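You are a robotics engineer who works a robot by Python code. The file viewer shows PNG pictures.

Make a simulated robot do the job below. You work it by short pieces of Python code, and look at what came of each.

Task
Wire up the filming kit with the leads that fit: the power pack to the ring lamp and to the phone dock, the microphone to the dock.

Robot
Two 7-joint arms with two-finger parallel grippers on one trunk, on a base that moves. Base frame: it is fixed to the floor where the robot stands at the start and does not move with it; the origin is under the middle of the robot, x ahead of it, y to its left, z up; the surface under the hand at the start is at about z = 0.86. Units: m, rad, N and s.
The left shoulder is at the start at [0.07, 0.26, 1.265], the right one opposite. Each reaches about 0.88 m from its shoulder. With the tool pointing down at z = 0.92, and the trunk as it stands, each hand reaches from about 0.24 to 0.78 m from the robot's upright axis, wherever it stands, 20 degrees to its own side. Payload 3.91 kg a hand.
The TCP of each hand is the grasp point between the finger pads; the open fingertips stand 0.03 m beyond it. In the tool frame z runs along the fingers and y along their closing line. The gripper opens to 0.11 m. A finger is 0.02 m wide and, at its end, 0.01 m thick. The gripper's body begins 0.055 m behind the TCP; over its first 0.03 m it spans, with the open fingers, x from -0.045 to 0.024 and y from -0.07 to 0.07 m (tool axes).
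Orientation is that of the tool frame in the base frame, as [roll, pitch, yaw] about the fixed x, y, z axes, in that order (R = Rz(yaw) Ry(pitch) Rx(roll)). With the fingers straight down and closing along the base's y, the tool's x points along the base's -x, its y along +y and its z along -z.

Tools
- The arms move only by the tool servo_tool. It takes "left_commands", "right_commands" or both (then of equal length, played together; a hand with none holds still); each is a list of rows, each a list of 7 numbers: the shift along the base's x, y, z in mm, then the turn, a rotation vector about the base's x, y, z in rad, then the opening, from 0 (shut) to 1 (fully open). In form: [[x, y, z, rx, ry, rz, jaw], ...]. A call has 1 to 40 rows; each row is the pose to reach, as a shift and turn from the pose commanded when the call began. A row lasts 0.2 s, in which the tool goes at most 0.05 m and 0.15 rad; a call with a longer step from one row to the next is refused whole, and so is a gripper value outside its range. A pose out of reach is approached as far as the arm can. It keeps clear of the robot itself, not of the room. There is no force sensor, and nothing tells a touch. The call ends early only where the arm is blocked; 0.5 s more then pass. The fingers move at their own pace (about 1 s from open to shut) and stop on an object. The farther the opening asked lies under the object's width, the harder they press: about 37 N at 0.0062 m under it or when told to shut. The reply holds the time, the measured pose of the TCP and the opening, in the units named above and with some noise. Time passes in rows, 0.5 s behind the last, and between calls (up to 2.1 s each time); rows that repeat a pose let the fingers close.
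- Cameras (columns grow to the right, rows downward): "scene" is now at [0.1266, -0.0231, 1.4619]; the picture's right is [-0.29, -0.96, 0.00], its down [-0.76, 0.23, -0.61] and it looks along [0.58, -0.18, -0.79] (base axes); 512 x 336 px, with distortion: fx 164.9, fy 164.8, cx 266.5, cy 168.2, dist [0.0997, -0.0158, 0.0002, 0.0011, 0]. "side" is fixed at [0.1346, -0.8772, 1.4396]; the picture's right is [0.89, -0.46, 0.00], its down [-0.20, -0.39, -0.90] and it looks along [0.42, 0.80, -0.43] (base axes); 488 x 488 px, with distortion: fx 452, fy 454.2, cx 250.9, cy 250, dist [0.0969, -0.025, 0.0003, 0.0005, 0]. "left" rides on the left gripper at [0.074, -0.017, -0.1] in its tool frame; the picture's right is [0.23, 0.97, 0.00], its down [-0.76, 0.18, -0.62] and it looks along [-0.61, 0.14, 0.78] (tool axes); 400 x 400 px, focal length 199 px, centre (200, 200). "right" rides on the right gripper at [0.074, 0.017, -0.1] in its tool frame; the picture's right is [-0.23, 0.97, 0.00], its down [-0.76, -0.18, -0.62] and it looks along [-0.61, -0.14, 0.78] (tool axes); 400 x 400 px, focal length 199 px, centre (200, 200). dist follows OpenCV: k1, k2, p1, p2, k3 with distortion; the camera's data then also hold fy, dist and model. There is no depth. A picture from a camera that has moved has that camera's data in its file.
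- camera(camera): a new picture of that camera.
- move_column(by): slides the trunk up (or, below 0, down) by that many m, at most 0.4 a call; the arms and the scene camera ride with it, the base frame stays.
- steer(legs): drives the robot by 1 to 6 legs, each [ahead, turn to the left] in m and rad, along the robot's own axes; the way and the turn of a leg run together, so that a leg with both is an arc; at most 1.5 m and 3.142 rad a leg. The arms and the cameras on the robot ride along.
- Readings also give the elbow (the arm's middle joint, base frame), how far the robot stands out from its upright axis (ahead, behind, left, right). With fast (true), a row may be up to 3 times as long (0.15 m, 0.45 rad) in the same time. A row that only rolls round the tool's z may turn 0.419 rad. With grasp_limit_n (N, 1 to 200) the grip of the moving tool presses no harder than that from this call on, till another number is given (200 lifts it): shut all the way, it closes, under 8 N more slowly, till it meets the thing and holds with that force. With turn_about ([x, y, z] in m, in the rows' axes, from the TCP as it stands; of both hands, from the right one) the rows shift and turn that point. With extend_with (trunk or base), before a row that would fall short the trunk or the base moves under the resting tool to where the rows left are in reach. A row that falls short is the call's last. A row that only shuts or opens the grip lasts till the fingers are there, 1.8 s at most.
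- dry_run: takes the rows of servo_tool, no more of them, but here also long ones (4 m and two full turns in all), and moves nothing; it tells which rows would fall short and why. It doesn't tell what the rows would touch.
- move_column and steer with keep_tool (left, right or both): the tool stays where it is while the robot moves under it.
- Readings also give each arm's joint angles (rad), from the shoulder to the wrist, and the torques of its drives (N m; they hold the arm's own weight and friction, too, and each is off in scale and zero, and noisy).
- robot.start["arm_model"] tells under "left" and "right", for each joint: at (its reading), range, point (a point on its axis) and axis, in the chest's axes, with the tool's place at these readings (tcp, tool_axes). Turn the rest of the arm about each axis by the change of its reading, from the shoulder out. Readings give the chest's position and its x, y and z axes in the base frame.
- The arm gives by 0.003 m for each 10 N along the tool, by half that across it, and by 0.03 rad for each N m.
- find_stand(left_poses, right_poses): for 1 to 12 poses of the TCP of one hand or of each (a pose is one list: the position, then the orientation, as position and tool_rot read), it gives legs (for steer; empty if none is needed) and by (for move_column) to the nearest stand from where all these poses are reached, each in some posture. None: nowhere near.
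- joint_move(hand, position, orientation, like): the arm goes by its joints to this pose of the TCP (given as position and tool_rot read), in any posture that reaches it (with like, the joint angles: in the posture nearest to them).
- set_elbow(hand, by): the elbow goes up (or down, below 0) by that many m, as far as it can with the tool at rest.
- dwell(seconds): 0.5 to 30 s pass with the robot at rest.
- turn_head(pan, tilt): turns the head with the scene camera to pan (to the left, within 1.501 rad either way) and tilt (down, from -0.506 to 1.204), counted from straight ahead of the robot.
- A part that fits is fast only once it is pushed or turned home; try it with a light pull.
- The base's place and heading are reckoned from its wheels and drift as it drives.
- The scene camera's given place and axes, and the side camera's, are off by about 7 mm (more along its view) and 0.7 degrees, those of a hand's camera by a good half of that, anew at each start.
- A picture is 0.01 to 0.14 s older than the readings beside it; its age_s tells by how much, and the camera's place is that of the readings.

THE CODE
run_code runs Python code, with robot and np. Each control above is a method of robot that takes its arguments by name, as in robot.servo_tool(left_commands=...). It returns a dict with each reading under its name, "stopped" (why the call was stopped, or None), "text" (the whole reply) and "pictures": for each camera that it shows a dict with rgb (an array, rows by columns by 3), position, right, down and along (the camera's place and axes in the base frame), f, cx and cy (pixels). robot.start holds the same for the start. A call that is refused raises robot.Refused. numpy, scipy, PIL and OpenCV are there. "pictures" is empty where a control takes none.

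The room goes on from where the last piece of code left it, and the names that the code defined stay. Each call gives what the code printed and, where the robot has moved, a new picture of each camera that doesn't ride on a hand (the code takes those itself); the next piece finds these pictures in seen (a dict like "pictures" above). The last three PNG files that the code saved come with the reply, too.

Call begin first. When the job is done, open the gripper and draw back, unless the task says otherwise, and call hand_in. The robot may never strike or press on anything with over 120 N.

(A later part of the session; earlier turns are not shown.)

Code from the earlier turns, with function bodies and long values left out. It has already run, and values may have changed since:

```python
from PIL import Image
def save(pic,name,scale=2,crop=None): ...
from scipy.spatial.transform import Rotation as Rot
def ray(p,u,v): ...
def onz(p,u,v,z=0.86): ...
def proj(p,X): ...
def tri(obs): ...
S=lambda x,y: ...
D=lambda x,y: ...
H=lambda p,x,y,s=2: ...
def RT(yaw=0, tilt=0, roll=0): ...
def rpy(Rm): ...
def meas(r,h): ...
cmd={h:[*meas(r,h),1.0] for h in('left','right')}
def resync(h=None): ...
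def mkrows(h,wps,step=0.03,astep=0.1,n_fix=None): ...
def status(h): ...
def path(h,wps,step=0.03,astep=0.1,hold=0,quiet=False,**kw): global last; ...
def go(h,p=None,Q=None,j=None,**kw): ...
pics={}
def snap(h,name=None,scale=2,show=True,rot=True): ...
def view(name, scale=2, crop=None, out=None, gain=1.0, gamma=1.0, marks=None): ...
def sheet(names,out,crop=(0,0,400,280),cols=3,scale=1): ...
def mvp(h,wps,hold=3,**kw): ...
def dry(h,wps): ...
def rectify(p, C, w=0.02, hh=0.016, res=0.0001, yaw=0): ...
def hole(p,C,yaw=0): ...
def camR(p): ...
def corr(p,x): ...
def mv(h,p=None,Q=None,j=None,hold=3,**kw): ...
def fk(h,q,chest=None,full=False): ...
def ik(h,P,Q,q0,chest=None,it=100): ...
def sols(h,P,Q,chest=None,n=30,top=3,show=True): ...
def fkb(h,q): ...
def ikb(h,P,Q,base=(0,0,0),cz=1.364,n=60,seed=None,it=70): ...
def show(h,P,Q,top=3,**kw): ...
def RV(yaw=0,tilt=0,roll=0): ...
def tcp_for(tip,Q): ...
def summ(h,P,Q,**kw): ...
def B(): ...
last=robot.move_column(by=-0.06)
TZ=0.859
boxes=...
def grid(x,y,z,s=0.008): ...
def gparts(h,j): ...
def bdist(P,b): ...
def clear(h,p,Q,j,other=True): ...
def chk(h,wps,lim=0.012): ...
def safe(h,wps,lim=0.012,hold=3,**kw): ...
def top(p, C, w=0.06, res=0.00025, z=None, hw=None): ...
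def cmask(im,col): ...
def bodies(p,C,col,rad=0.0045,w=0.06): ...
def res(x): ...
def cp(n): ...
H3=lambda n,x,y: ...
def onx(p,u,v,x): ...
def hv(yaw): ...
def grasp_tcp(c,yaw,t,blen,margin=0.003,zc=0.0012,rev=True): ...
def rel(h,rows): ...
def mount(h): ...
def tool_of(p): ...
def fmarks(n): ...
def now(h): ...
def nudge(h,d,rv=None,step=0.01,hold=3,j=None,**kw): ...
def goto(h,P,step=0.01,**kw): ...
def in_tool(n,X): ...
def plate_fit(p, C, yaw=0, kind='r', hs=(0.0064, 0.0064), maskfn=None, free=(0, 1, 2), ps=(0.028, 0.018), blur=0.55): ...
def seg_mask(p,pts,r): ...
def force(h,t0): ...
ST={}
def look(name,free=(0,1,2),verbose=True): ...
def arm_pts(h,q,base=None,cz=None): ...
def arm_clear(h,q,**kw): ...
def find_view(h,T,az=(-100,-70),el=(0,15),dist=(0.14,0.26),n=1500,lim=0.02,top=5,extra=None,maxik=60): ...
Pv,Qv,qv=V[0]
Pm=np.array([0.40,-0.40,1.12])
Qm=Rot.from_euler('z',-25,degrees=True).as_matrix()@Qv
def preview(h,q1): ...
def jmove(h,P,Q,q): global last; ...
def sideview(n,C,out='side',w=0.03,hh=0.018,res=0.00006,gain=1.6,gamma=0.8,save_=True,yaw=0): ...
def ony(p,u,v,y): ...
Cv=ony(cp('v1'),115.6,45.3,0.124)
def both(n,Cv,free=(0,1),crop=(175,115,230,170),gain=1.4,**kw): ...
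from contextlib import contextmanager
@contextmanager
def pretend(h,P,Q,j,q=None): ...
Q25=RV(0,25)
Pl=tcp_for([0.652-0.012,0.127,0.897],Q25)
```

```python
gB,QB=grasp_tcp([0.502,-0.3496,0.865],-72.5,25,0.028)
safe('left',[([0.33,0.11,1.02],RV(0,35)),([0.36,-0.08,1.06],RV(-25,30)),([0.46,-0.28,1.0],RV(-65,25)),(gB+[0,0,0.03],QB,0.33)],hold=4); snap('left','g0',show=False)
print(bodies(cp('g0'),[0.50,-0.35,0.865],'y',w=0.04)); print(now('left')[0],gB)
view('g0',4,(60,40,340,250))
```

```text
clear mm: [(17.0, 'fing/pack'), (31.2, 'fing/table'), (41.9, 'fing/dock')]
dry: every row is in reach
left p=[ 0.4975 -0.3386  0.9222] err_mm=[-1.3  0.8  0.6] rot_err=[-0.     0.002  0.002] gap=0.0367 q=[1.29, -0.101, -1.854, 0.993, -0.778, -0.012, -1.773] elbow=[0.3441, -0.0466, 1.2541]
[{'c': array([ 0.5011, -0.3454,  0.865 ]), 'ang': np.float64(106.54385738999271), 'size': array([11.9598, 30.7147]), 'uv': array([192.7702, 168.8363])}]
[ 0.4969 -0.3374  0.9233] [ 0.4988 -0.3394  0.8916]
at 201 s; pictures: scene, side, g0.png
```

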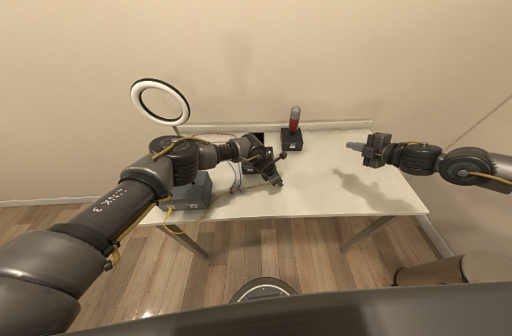

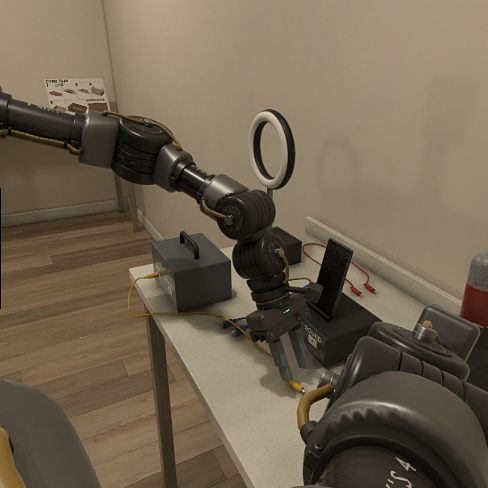

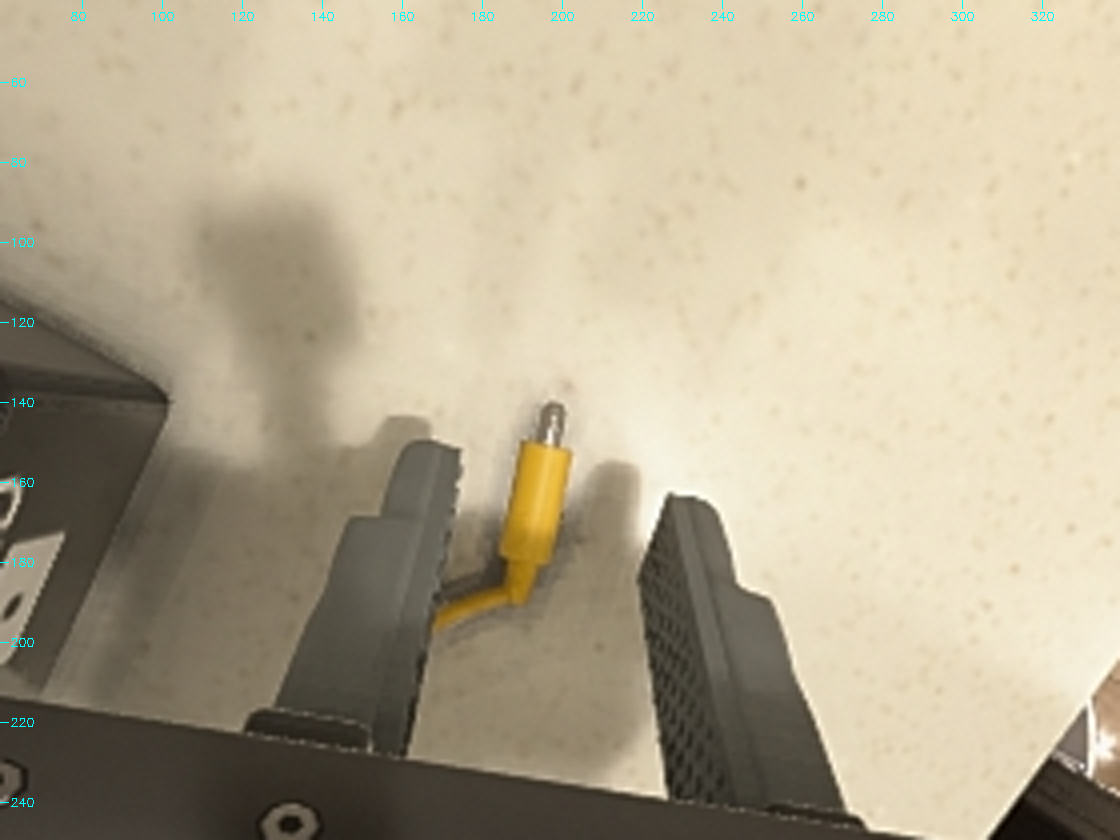

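```python
sh=onz(cp('g0'),195.7,151.0,0.865); cB=sh-0.014*hv(-73.2); print(sh,cB)
gB,QB=grasp_tcp(cB,-72.8,25,0.028,margin=0.0035)
go('left',None,QB,quiet=True)
goto('left',gB+[0,0,0.006]); goto('left',gB,step=0.002); snap('left','g2',show=False)
view('g2',7,(110,90,270,220))
```

```text
[ 0.5065 -0.3607  0.865 ] [ 0.5025 -0.3473  0.865 ]
at [ 0.4996 -0.3384  0.8971] err mm [ 0.5 -1.9 -0.5] tq [23.29, -2.67, 6.21, 1.48, 0.76, -0.01, -0.01]
at [ 0.4978 -0.3353  0.891 ] err mm [-1.3  1.3 -0.6] tq [22.43, -1.82, 5.53, 1.2, 0.38, -0.22, 0.05]
at 204 s; pictures: scene, side, g2.png
```

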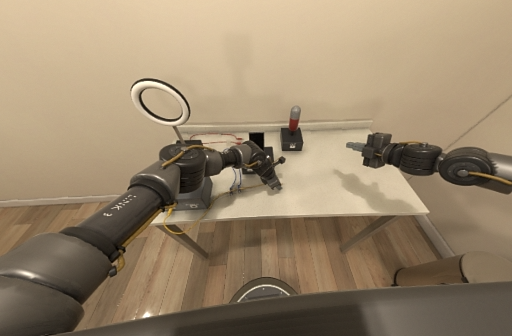

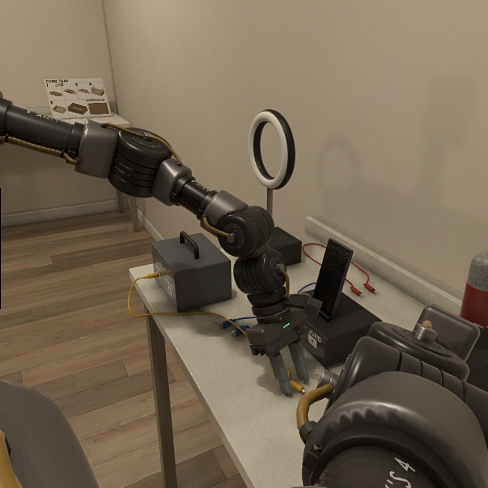

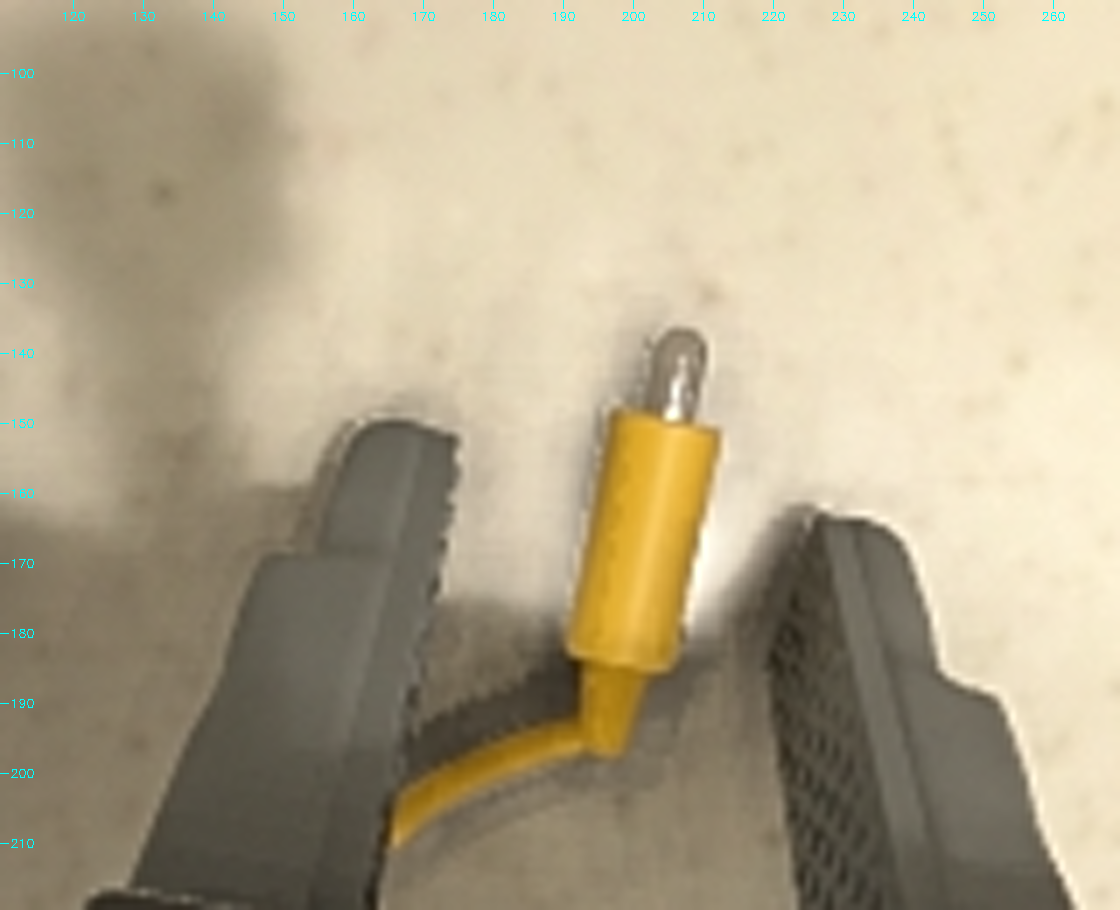

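```python
nudge('left',0.0022*hv(-73)+0.0012*hv(-163)+[0,0,0.0002]); snap('left','g3',show=False)
go('left',None,None,0.0,hold=4); snap('left','g4',show=False)
nudge('left',[0,0,0.02],step=0.005); snap('left','g5',show=False); print(last['left_finger_gap'],tool_of(pics['g4'])[0])
sheet(['g3','g4','g5'],'sh',crop=(160,125,240,225),scale=5)
```

```text
left p=[ 0.4996 -0.3375  0.8909] err_mm=[0.1 0.3 0.3] rot_err=[ 0.003  0.001 -0.001] gap=0.0107 q=[1.236, -0.14, -1.895, 0.874, -0.73, 0.031, -1.834] elbow=[0.3337, -0.064, 1.2316]
0.0107 [ 0.498  -0.3377  0.8919]
at 208 s; pictures: scene, side, sh.png
```

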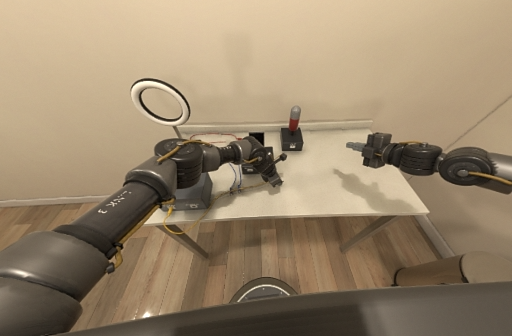

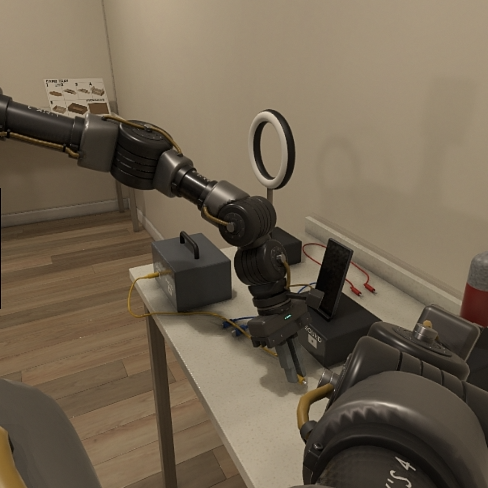

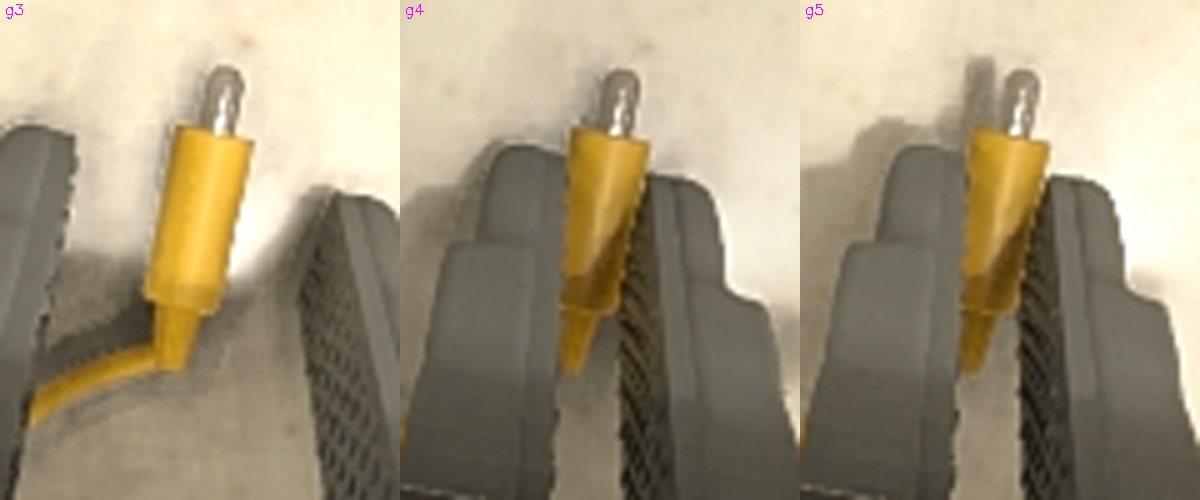

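```python
tipT=in_tool('g4',onz(cp('g4'),204.0,138.4,0.865)); print(tipT)
safe('left',[([0.47,-0.30,0.96],QB)],hold=0)
last=robot.move_column(by=0.06); resync(); print(last['stopped'],last['chest position'])
w=[([0.38,-0.2,1.0],RV(-50,20)),([0.29,-0.05,0.97],RV(-20,12)),([0.275,0.12,0.96],RV(0,15)),([0.29,0.24,0.97],RV(0,20))]
safe('left',w,step=0.025); snap('left','t',show=False); view('t',2.5,(0,0,400,270))
```

```text
[ 0.0204 -0.0005  0.0391]
clear mm: [(32.6, 'fing/table'), (48.2, 'body/dock'), (52.1, 'body/phone')]
dry: every row is in reach
left p=[ 0.4709 -0.2999  0.9642] err_mm=[0.9 0.1 4.2] rot_err=[ 0.003  0.001 -0.001] gap=0.0107 q=[1.354, 0.07, -1.805, 1.335, -0.841, -0.122, -1.665] elbow=[0.3523, 0.0157, 1.2717]
None [-0.077, -0.2536, 1.4246]
clear mm: [(82.3, 'body/pack'), (84.5, 'fing/pack'), (87.0, 'body/phone')]
dry: every row is in reach
left p=[0.2917 0.2439 0.9709] err_mm=[1.7 3.9 0.9] rot_err=[ 0.004 -0.01  -0.004] gap=0.0107 q=[1.033, 1.374, -1.81, 1.963, -0.501, -0.497, -1.293] elbow=[0.0599, 0.3748, 1.3668]
at 216 s; pictures: scene, side, t.png
```

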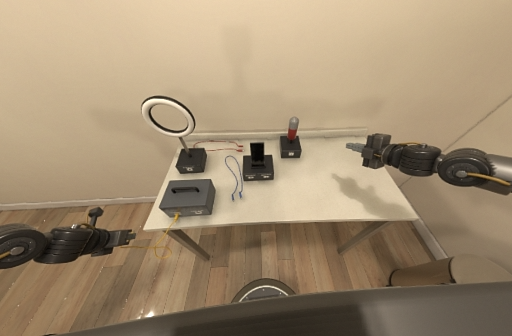

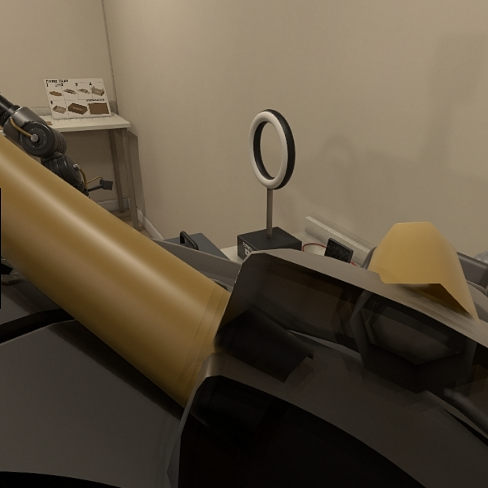

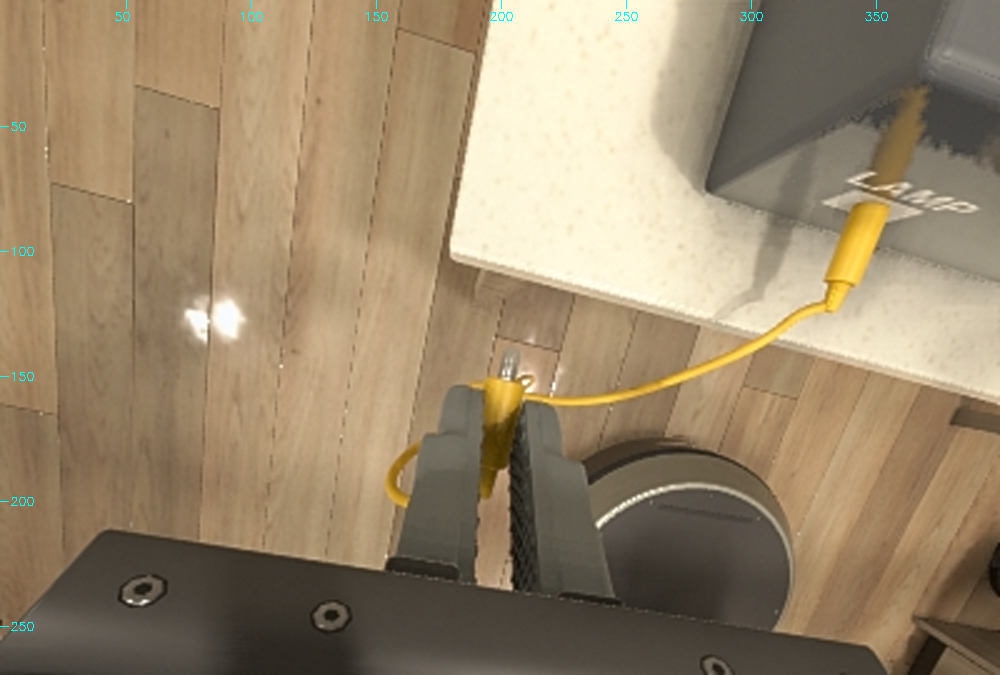

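```python
w=[([0.36,0.235,0.99],RV(0,25)),([0.48,0.235,0.99],RV(0,25))]
safe('left',w,step=0.02)
last=robot.move_column(by=-0.06,keep_tool='both'); print(last['stopped'],last['chest position']); print(status('left')); print(status('right')); resync()
w=[([0.59,0.225,0.985],RV(0,25))]
safe('left',w,step=0.02)
snap('left','t',show=False); view('t',2.5,(0,0,400,270)); snap('scene','s',show=False); view('s',5,(120,90,300,270))
```

```text
clear mm: [(45.4, 'body/handle'), (48.5, 'fing/pack'), (55.8, 'body/pack')]
dry: every row is in reach
left p=[0.4795 0.2376 0.9897] err_mm=[-0.5  2.6 -0.3] rot_err=[-0.001 -0.004 -0.001] gap=0.0107 q=[1.255, 1.04, -1.782, 1.499, -0.656, -0.283, -1.244] elbow=[0.1814, 0.3266, 1.3473]
None [-0.0769, -0.2536, 1.3609]
left p=[0.48   0.238  0.9906] err_mm=[0.  3.  0.6] rot_err=[-0.003 -0.004 -0.002] gap=0.0107 q=[1.361, 1.094, -1.733, 1.6, -0.815, -0.286, -1.189] elbow=[0.1715, 0.3362, 1.3158]
right p=[ 0.5008 -0.6207  1.1782] err_mm=[-0.7  3.2 -0.4] rot_err=[0. 0. 0.] gap=0.0 q=[1.25, 1.389, -1.442, 2.075, -0.314, -0.272, 0.154] elbow=[0.1043, -0.8783, 1.3323]
clear mm: [(32.2, 'body/handle'), (39.3, 'cam/ring'), (42.5, 'fing/pack')]
dry: every row is in reach
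left p=[0.5905 0.2234 0.9855] err_mm=[ 0.5 -1.6  0.5] rot_err=[ 0.004  0.001 -0.001] gap=0.0107 q=[1.375, 0.789, -1.721, 1.098, -0.831, -0.117, -1.307] elbow=[0.257, 0.2619, 1.2999]
at 224 s; pictures: scene, side, t.png, s.png
```

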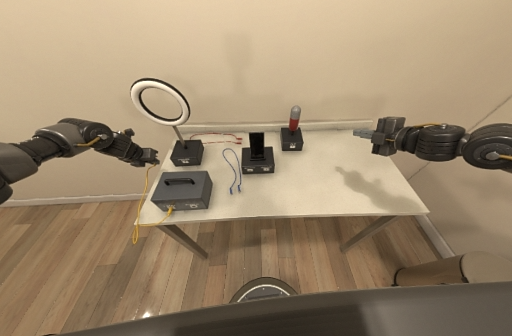

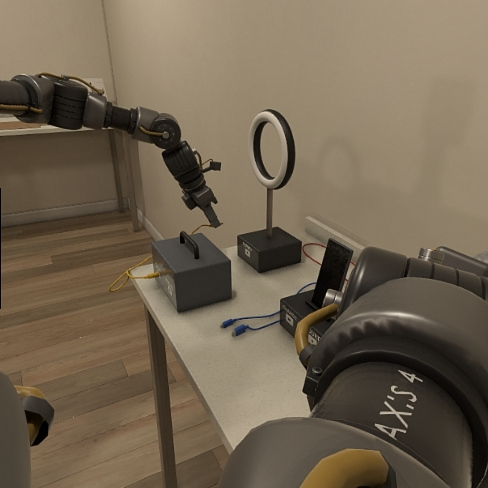

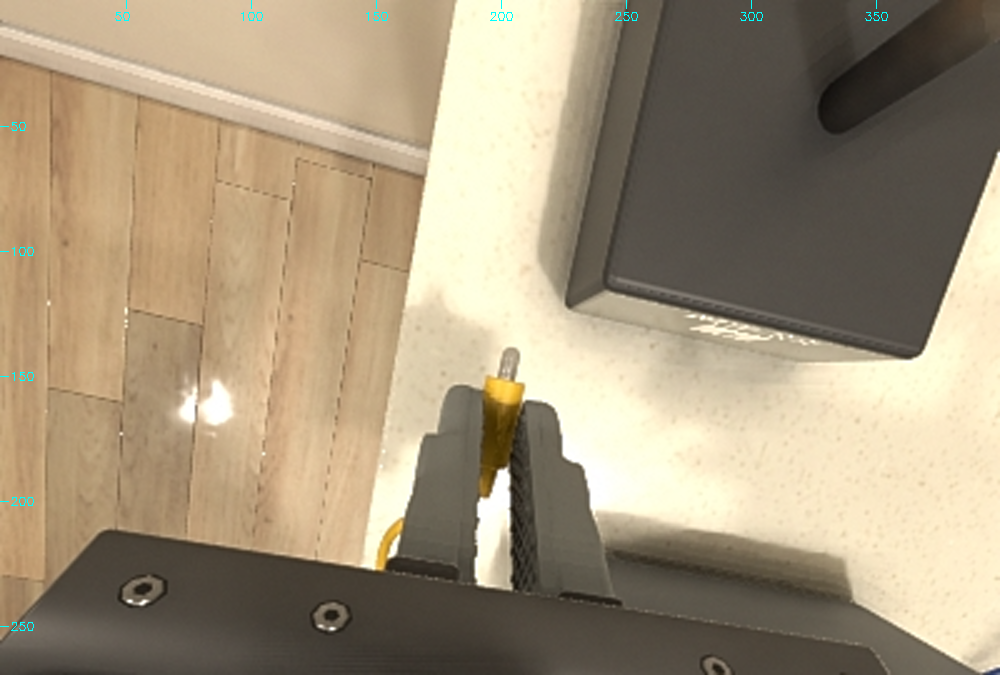

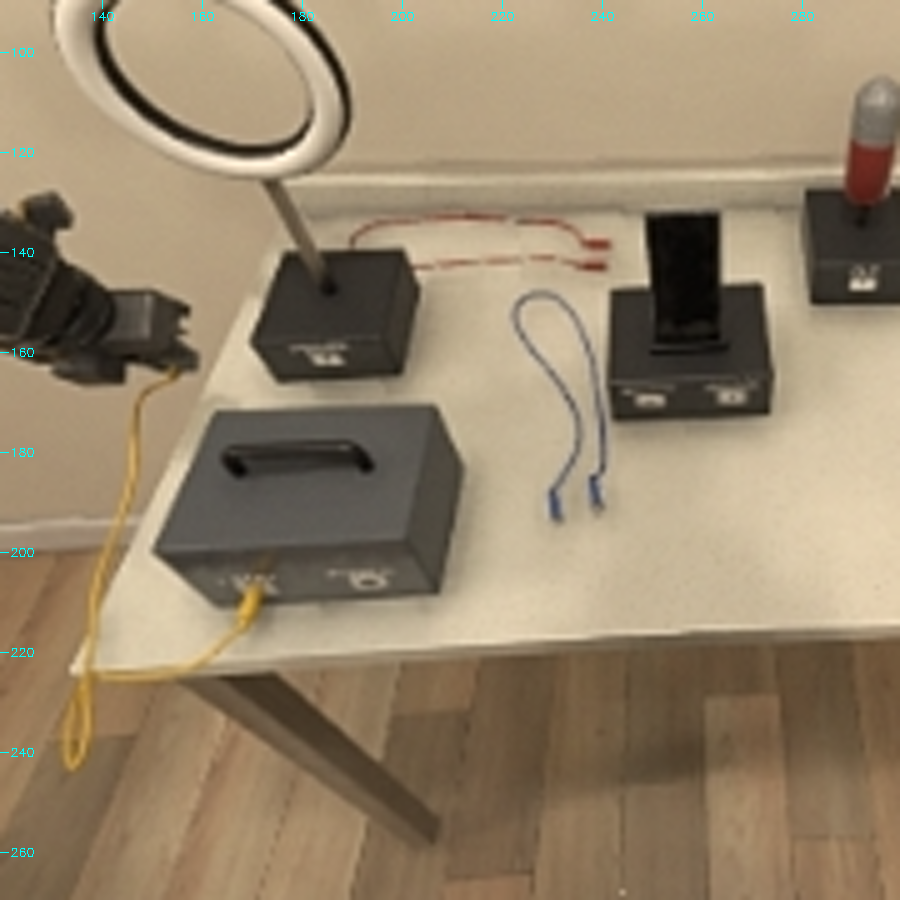

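```python
safe('left',[([0.60,0.127,0.975],RV(0,25))],step=0.015,lim=0.01)
snap('left','n0',show=False); view('n0',3,(0,0,400,270))
P,Q=tool_of(pics['n0']); print(P,P+Q@tipT)
```

```text
clear mm: [(29.3, 'cam/ring'), (39.9, 'fing/lampb'), (40.8, 'body/pack')]
dry: every row is in reach
left p=[0.5994 0.1265 0.9739] err_mm=[-0.6 -0.5 -1.1] rot_err=[ 0.004 -0.002 -0.003] gap=0.0107 q=[1.363, 0.66, -1.721, 1.19, -0.86, -0.255, -1.131] elbow=[0.2909, 0.2266, 1.2888]
[0.5984 0.1259 0.9738] [0.6334 0.1264 0.9469]
at 227 s; pictures: scene, side, n0.png
```

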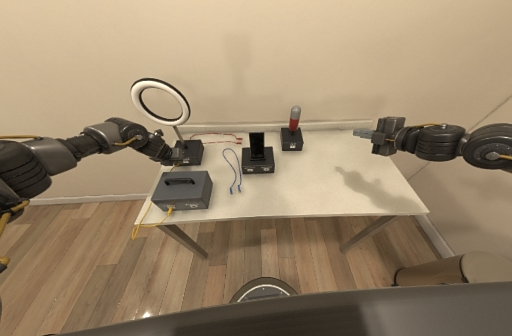

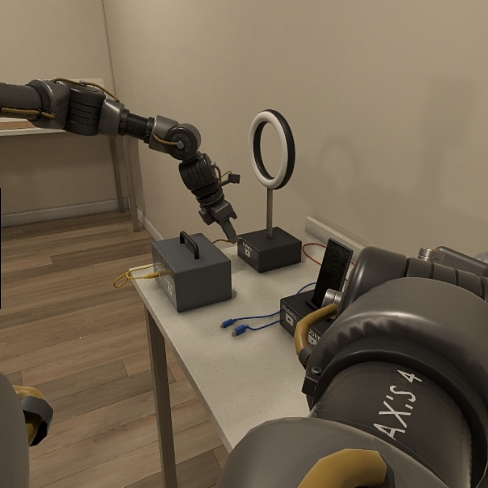

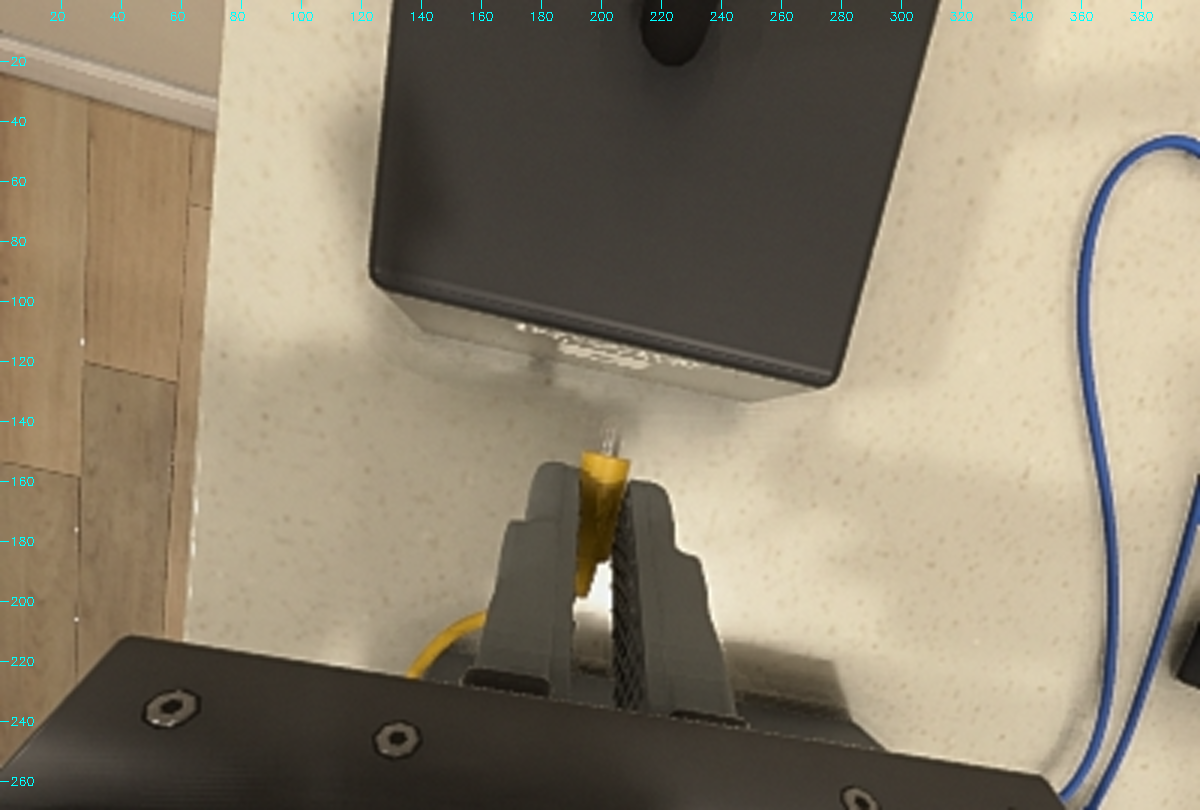

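```python
a1,a2=onz(*H3('n0',400,293),0.921),onz(*H3('n0',800,381),0.921); print(a1,a2,np.degrees(np.arctan2(a2[0]-a1[0],a1[1]-a2[1])))
print('sides',onz(*H3('n0',370,270),0.921),onz(*H3('n0',839,372),0.921),'hole',onz(*H3('n0',605,356),0.898))
print('pack back bottom',onz(*H3('n0',835,690),TZ))
Pl=np.array([0.652+0.009,0.127,0.898])-Q25@tipT; print(Pl)
with pretend('left',Pl+[-0.012,0,0],Q25,0.1) as q:
    V2=find_view('right',[0.651,0.127,0.898],az=(-130,-105),el=(3,22),n=25000,lim=0.016,dist=(0.18,0.3),maxik=150,top=6)
```

```text
[0.6544 0.1861 0.921 ] [0.6564 0.0717 0.921 ] 0.982591868322207
sides [0.6582 0.1943 0.921 ] [0.6613 0.0608 0.921 ] hole [0.6545 0.1276 0.898 ]
pack back bottom [ 0.5449 -0.0061  0.859 ]
[0.626  0.1265 0.9249]
881 candidates
at 227 s; pictures: none, as the robot has not moved
```

```python
@contextmanager
def pretend_base(dx=0,dz=0):
    k1,k2=last['robot x, y, heading'],last['chest position']; th=k1[2]
    last['robot x, y, heading']=[k1[0]+dx*np.cos(th),k1[1]+dx*np.sin(th),th]; last['chest position']=[k2[0]+dx*np.cos(th),k2[1]+dx*np.sin(th),k2[2]+dz]
    try: yield
    finally: last['robot x, y, heading'],last['chest position']=k1,k2
with pretend_base(0.11,-0.03):
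  with pretend('left',Pl+[-0.012,0,0],Q25,0.1) as q:
    print(q); V2=find_view('right',[0.653,0.127,0.898],az=(-130,-105),el=(3,22),n=15000,lim=0.016,dist=(0.18,0.3),maxik=200,top=6)
```

```text
[ 1.3815  0.8382 -1.8786  1.6172 -0.776  -0.425  -0.9367]
542 candidates
0 px/mm 1.19 clear 0.039 [-119.92   14.4     0.26  298.11   48.33] P [ 0.644 -0.036  0.975] z [ 0.66  0.59 -0.46] x [-0.52 -0.08 -0.85] m 0.32 [ 1.  -0.1 -1.6  1.2 -0.  -0.7  1.5] elbow [ 0.43 -0.44  1.13] 0.035 phone
1 px/mm 1.17 clear 0.018 [-128.75   12.66    0.25  303.64   61.54] P [ 0.62  -0.043  0.929] z [ 0.61  0.56 -0.57] x [-0.78  0.26 -0.57] m 0.30 [ 1.1 -0.1 -1.7  1.2 -0.1 -0.7  2.3] elbow [ 0.43 -0.43  1.15] 0.042 phone
2 px/mm 1.15 clear 0.016 [-127.37    9.76    0.24  207.7    48.67] P [ 0.621 -0.01   0.967] z [ 0.6   0.78 -0.21] x [-0.57  0.22 -0.79] m 0.28 [ 1.  -0.1 -1.9  1.1  0.4 -0.3  1.9] elbow [ 0.42 -0.42  1.13] 0.043 phone
3 px/mm 1.14 clear 0.016 [-127.51   16.85    0.25  289.56   58.37] P [ 0.629 -0.033  0.953] z [ 0.61  0.55 -0.57] x [-0.75  0.16 -0.65] m 0.29 [ 1.  -0.1 -1.5  1.1 -0.2 -0.7  1.9] elbow [ 0.42 -0.43  1.12] 0.04 phone
4 px/mm 1.13 clear 0.032 [-124.67   20.45    0.26  296.68   45.86] P [ 0.634 -0.033  0.989] z [ 0.67  0.5  -0.55] x [-0.6  -0.07 -0.8 ] m 0.28 [ 1.1 -0.1 -1.5  1.2 -0.2 -0.8  1.7] elbow [ 0.43 -0.42  1.15] 0.056 phone
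5 px/mm 1.13 clear 0.023 [-128.54   11.22    0.26  291.44   62.42] P [ 0.618 -0.041  0.94 ] z [ 0.65  0.57 -0.5 ] x [-0.7   0.2  -0.68] m 0.31 [ 1.  -0.1 -1.8  1.2 -0.  -0.7  2.1] elbow [ 0.43 -0.44  1.14] 0.053 phone
at 227 s; pictures: none, as the robot has not moved
```

```python
with pretend('left',Pl+[-0.012,0,0],Q25,0.1) as q:
    V2=find_view('right',[0.653,0.127,0.898],az=(-128,-115),el=(5,18),n=12000,lim=0.024,dist=(0.27,0.31),maxik=300,top=5)
```

```text
732 candidates
0 px/mm 1.05 clear 0.035 [-126.66    9.01    0.3    92.4    45.15] P [ 0.522 -0.017  1.013] z [ 0.24  0.97 -0.06] x [-0.08 -0.04 -1.  ] m 0.28 [ 0.9 -0.1 -1.5  0.8  0.   0.4  1. ] elbow [ 0.3  -0.43  1.14] 0.066 phone
1 px/mm 1.03 clear 0.037 [-126.24   11.2     0.3   291.39   45.05] P [ 0.596 -0.067  0.982] z [ 0.75  0.55 -0.37] x [-0.44 -0.01 -0.9 ] m 0.27 [ 1.  -0.1 -1.7  0.9  0.2 -0.5  1.6] elbow [ 0.31 -0.42  1.17] 0.09 phone
2 px/mm 1.02 clear 0.045 [-125.09   12.49    0.3   308.48   55.17] P [ 0.6   -0.065  0.989] z [ 0.77  0.49 -0.4 ] x [-0.38 -0.15 -0.91] m 0.25 [ 1.  -0.1 -1.6  0.9  0.1 -0.6  1.4] elbow [ 0.31 -0.42  1.16] 0.095 phone
3 px/mm 1.01 clear 0.045 [-119.52   13.38    0.3   306.27   53.21] P [ 0.603 -0.058  1.012] z [ 0.77  0.57 -0.29] x [-0.09 -0.35 -0.93] m 0.26 [ 0.9 -0.1 -1.5  0.9  0.2 -0.4  0.9] elbow [ 0.3  -0.42  1.15] 0.09 phone
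4 px/mm 1.01 clear 0.042 [-124.23   13.27    0.3   308.45   52.69] P [ 0.586 -0.057  1.012] z [ 0.82  0.5  -0.29] x [-0.12 -0.34 -0.93] m 0.25 [ 1.1 -0.1 -1.8  1.   0.3 -0.6  1.1] elbow [ 0.32 -0.42  1.18] 0.102 pack
at 227 s; pictures: none, as the robot has not moved
```

```python
Pv,Qv,qv=V2[3]
w=[([0.50,-0.42,1.16],Qv),([0.53,-0.16,1.12],Qv)]
safe('right',w,lim=0.03); print(arm_clear('right',last['right_joint angles']))
safe('right',[(Pv+[-0.02,-0.02,0.04],Qv)],lim=0.03); print(arm_clear('right',last['right_joint angles']))
```

```text
clear mm: [(79.1, 'fing/phone'), (108.8, 'body/phone'), (127.5, 'back/phone')]
dry: every row is in reach
right p=[ 0.5308 -0.1617  1.1204] err_mm=[ 0.8 -1.7  0.4] rot_err=[-0.006  0.002  0.002] gap=0.0 q=[1.038, 0.274, -1.48, 1.752, 0.12, -0.885, 0.888] elbow=[0.3257, -0.5732, 1.1741]
(np.float64(0.18886141395001788), 'phone')
clear mm: [(39.3, 'body/phone'), (51.8, 'back/phone'), (79.9, 'body/pack')]
dry: every row is in reach
right p=[ 0.582  -0.0804  1.0526] err_mm=[-1.  -2.9  0.8] rot_err=[-0.007  0.002  0.002] gap=0.0 q=[1.009, 0.005, -1.538, 1.237, 0.187, -0.632, 0.885] elbow=[0.3211, -0.4719, 1.1613]
(np.float64(0.11283754704045862), 'phone')
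at 233 s; pictures: scene, side
```

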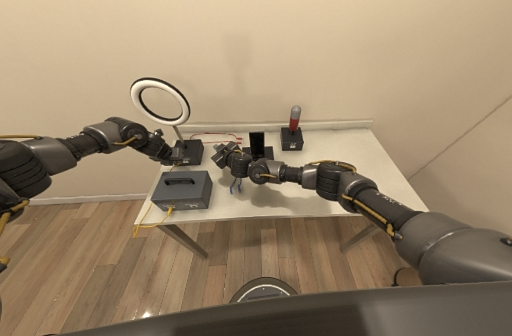

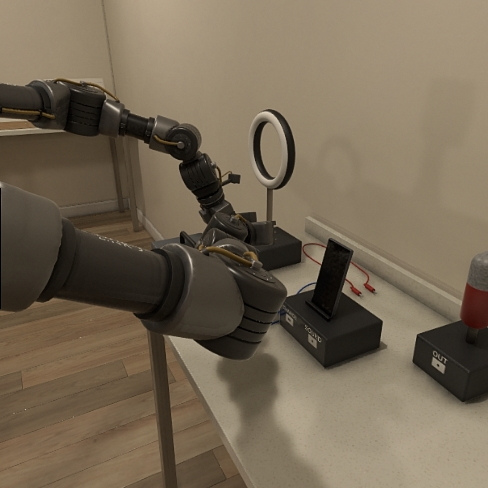

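```python
safe('right',[(Pv,Qv)],lim=0.03,step=0.015); print(arm_clear('right',last['right_joint angles']))
boxes['lampb']=([0.654,0.060,TZ],[0.79,0.195,0.926])
Q25b=RV(0.7,25)
safe('left',[([0.609,0.127,0.975],Q25b),([0.611,0.127,0.945],Q25b)],step=0.008,lim=0.008)
snap('right','v0',show=False); view('v0',2.5,(0,0,400,280))
uv=proj(cp('v0'),[0.653,0.127,0.898])[0]; view('v0',7,(uv[0]-50,0,uv[0]+90,uv[1]+80),out='v0z',gain=1.3,gamma=0.8)
snap('left','n1',show=False); view('n1',6,(140,90,280,230))
```

```text
clear mm: [(36.3, 'body/pack'), (39.2, 'body/phone'), (44.5, 'back/phone')]
dry: every row is in reach
right p=[ 0.6033 -0.0593  1.012 ] err_mm=[ 0.3 -1.8  0.2] rot_err=[-0.006  0.002  0.002] gap=0.0 q=[0.97, -0.127, -1.546, 0.923, 0.211, -0.445, 0.888] elbow=[0.3063, -0.4238, 1.1511]
(np.float64(0.08639116534982924), 'phone')
clear mm: [(14.3, 'body/pack'), (18.2, 'cam/ring'), (21.1, 'fing/lampb')]
dry: every row is in reach
left p=[0.6116 0.1263 0.9438] err_mm=[ 0.6 -0.7 -1.2] rot_err=[ 0.002 -0.001  0.003] gap=0.0107 q=[1.316, 0.6, -1.731, 1.058, -0.805, -0.222, -1.171] elbow=[0.297, 0.2053, 1.2718]
at 237 s; pictures: scene, side, v0.png, v0z.png, n1.png
```

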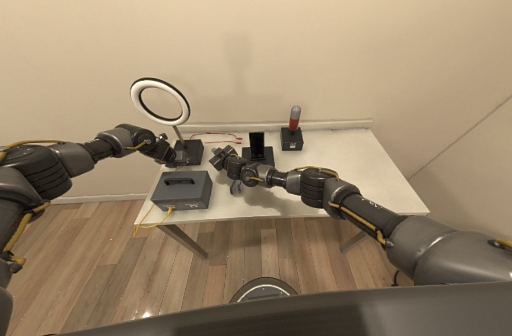

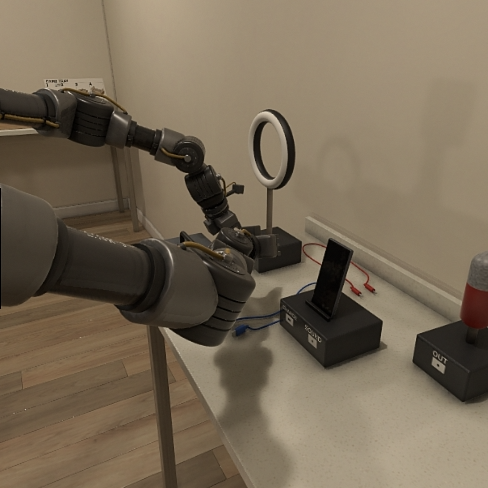

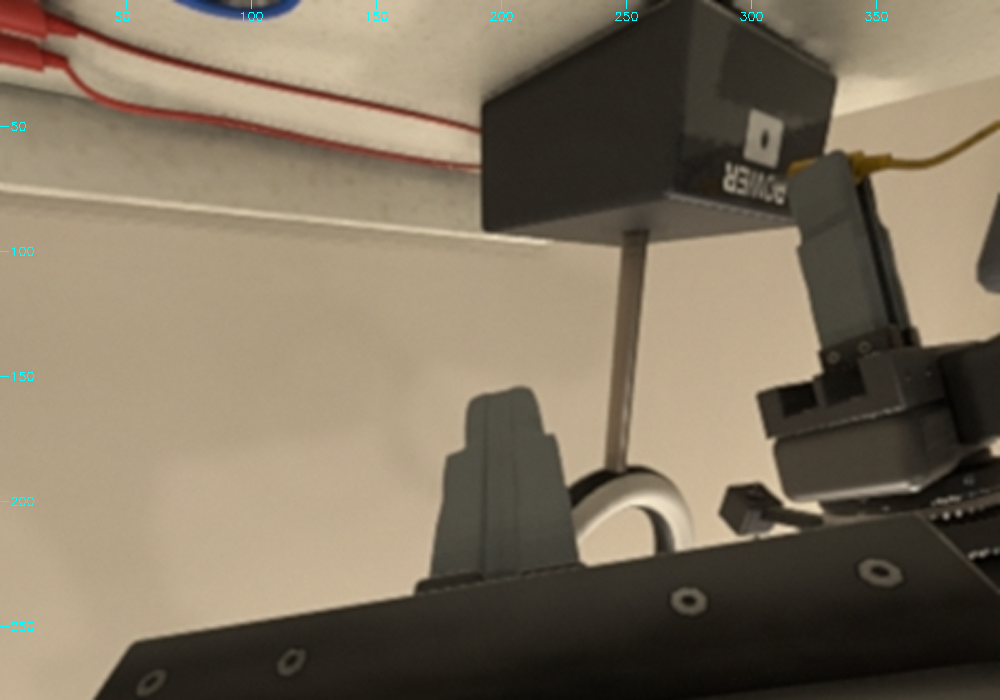

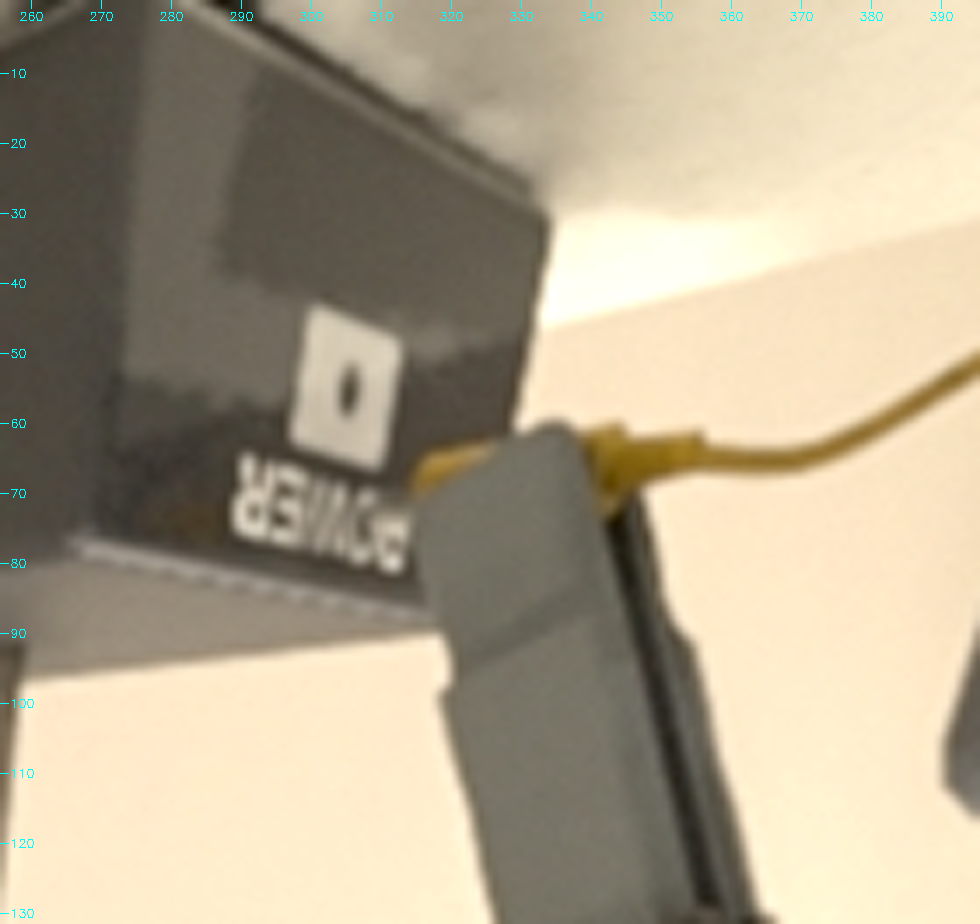

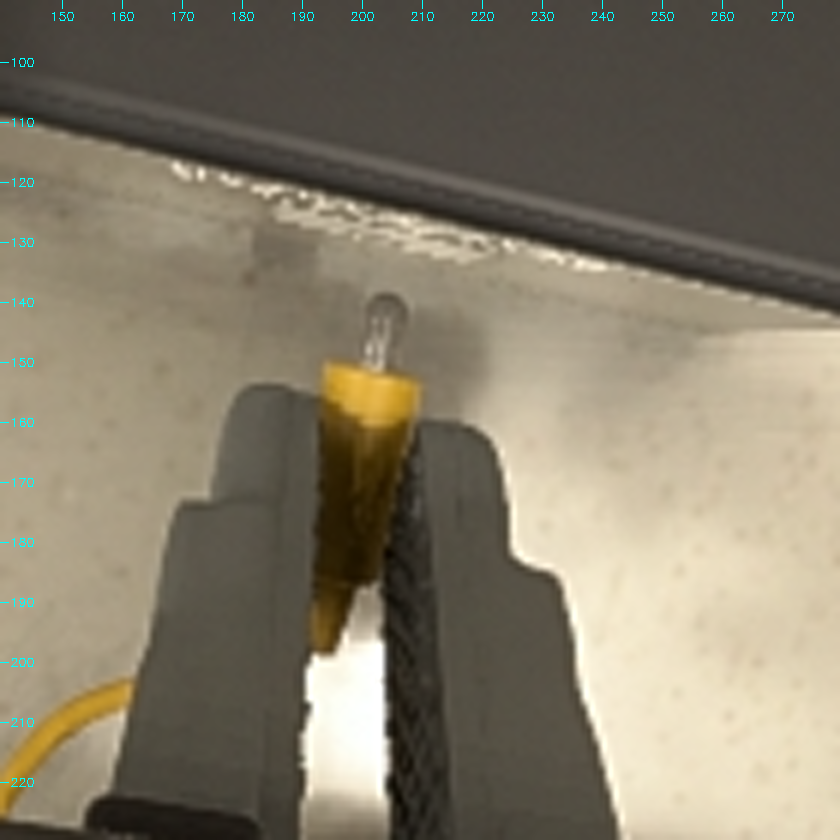

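```python
ST.update(h='left',tip=tipT,ax=Q25.T@[1,0,0],r=0.00275,len=0.010,C=np.array([0.6545,0.1276,0.898]),kind='r',hs=(0.0064,0.0064),yaw=0.012,t0=np.array(last['left_joint torques']))
def both(n,uvh,y,free=(0,1),crop=(175,115,230,170),gain=1.4,fit=True,**kw):
    if fit: look(n,free=free)
    else:
        snap(ST['h'],n,show=False); P,Q=tool_of(pics[n]); print(n,'tip',P+Q@ST['tip'],'cmd',cmd[ST['h']][0],'F',force(ST['h'],ST['t0']).round(1))
    o='right' if ST['h']=='left' else 'left'; snap(o,n+'v',show=False)
    pics[n+'v']['rgb']=np.mean([pics[n+'v']['rgb']]+[snap(o)['rgb'] for _ in range(2)],0).round().astype(np.uint8)
    Cv=ony(cp(n+'v'),*uvh,y)
    im=sideview(n+'v',Cv,gain=gain,save_=False,w=0.022,hh=0.0165,res=0.00005,**kw)[0]
    view(n,12,crop,out='tmp'); a=np.array(Image.open('tmp.png')); import os; os.remove('tmp.png')
    Hh=max(a.shape[0],im.shape[0]); pad=lambda z:np.pad(z,((0,Hh-z.shape[0]),(0,0),(0,0)))
    Image.fromarray(np.hstack([pad(a),pad(im)])).save(n+'.png')
nudge('left',[0.003,0,-0.010],step=0.004); print(force('left',ST['t0']))
nudge('left',[0.001,0,-0.008],step=0.003); both('n2',(305.3,55.2),0.1276,fit=False)
```

```text
[ 0.9625 -0.0537 -1.4798]
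n2 tip [0.6484 0.127  0.899 ] cmd [0.615 0.127 0.927] F [ 0.9 -0.2 -1.1]
at 239 s; pictures: scene, side, n2.png
```

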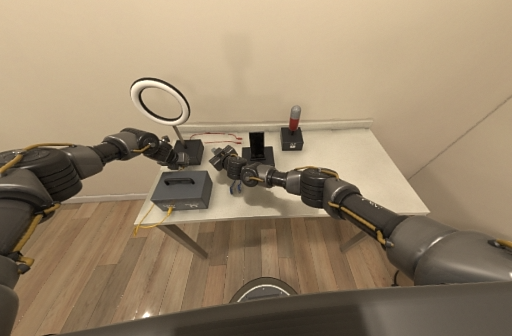

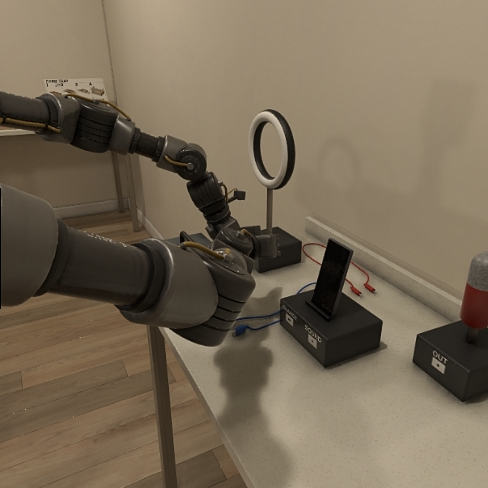

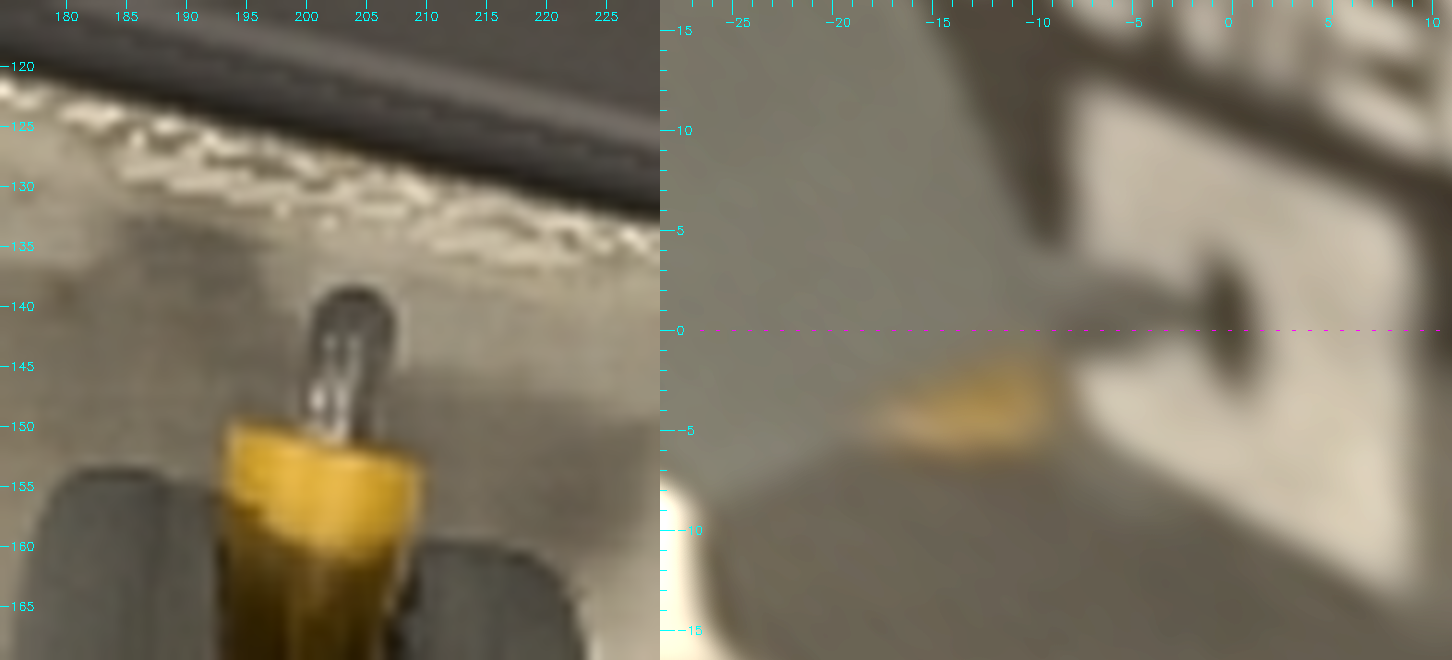

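```python
nudge('left',[0.0025,0.001,-0.0004],step=0.002); both('n3',(305.3,55.2),0.1276,fit=False)
```

```text
n3 tip [0.6505 0.1275 0.8985] cmd [0.6175 0.128  0.9266] F [ 1.2  0.2 -1.6]
at 240 s; pictures: scene, side, n3.png
```

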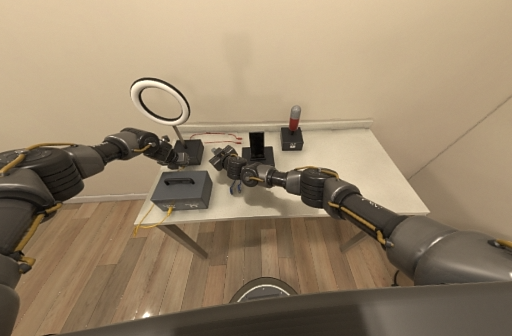

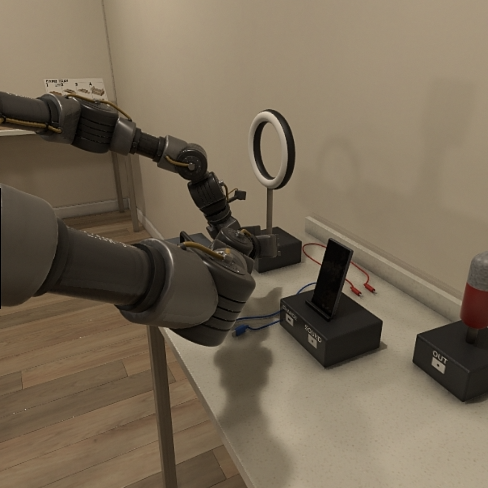

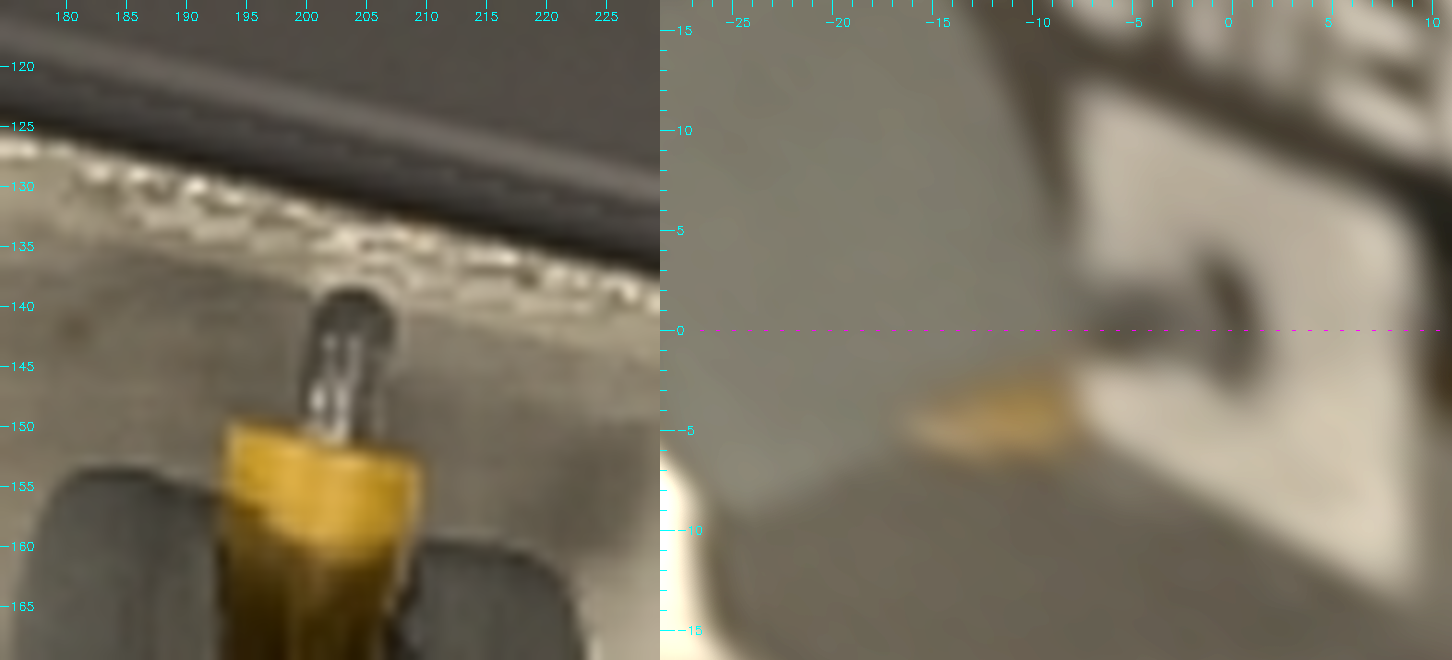

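```python
ST['t0']=np.array(last['left_joint torques'])
nudge('left',[0.004,0,0],step=0.001); both('n4',(305.3,55.2),0.1276,fit=False)
nudge('left',[0.003,0,0],step=0.001); both('n5',(305.3,55.2),0.1276,fit=False)
```

```text
n4 tip [0.6528 0.1284 0.8977] cmd [0.6215 0.128  0.9266] F [ 3.6 -0.1  1.7]
n5 tip [0.6563 0.1295 0.8988] cmd [0.6245 0.128  0.9266] F [ 5.5 -0.1  2.3]
at 243 s; pictures: scene, side, n4.png, n5.png
```

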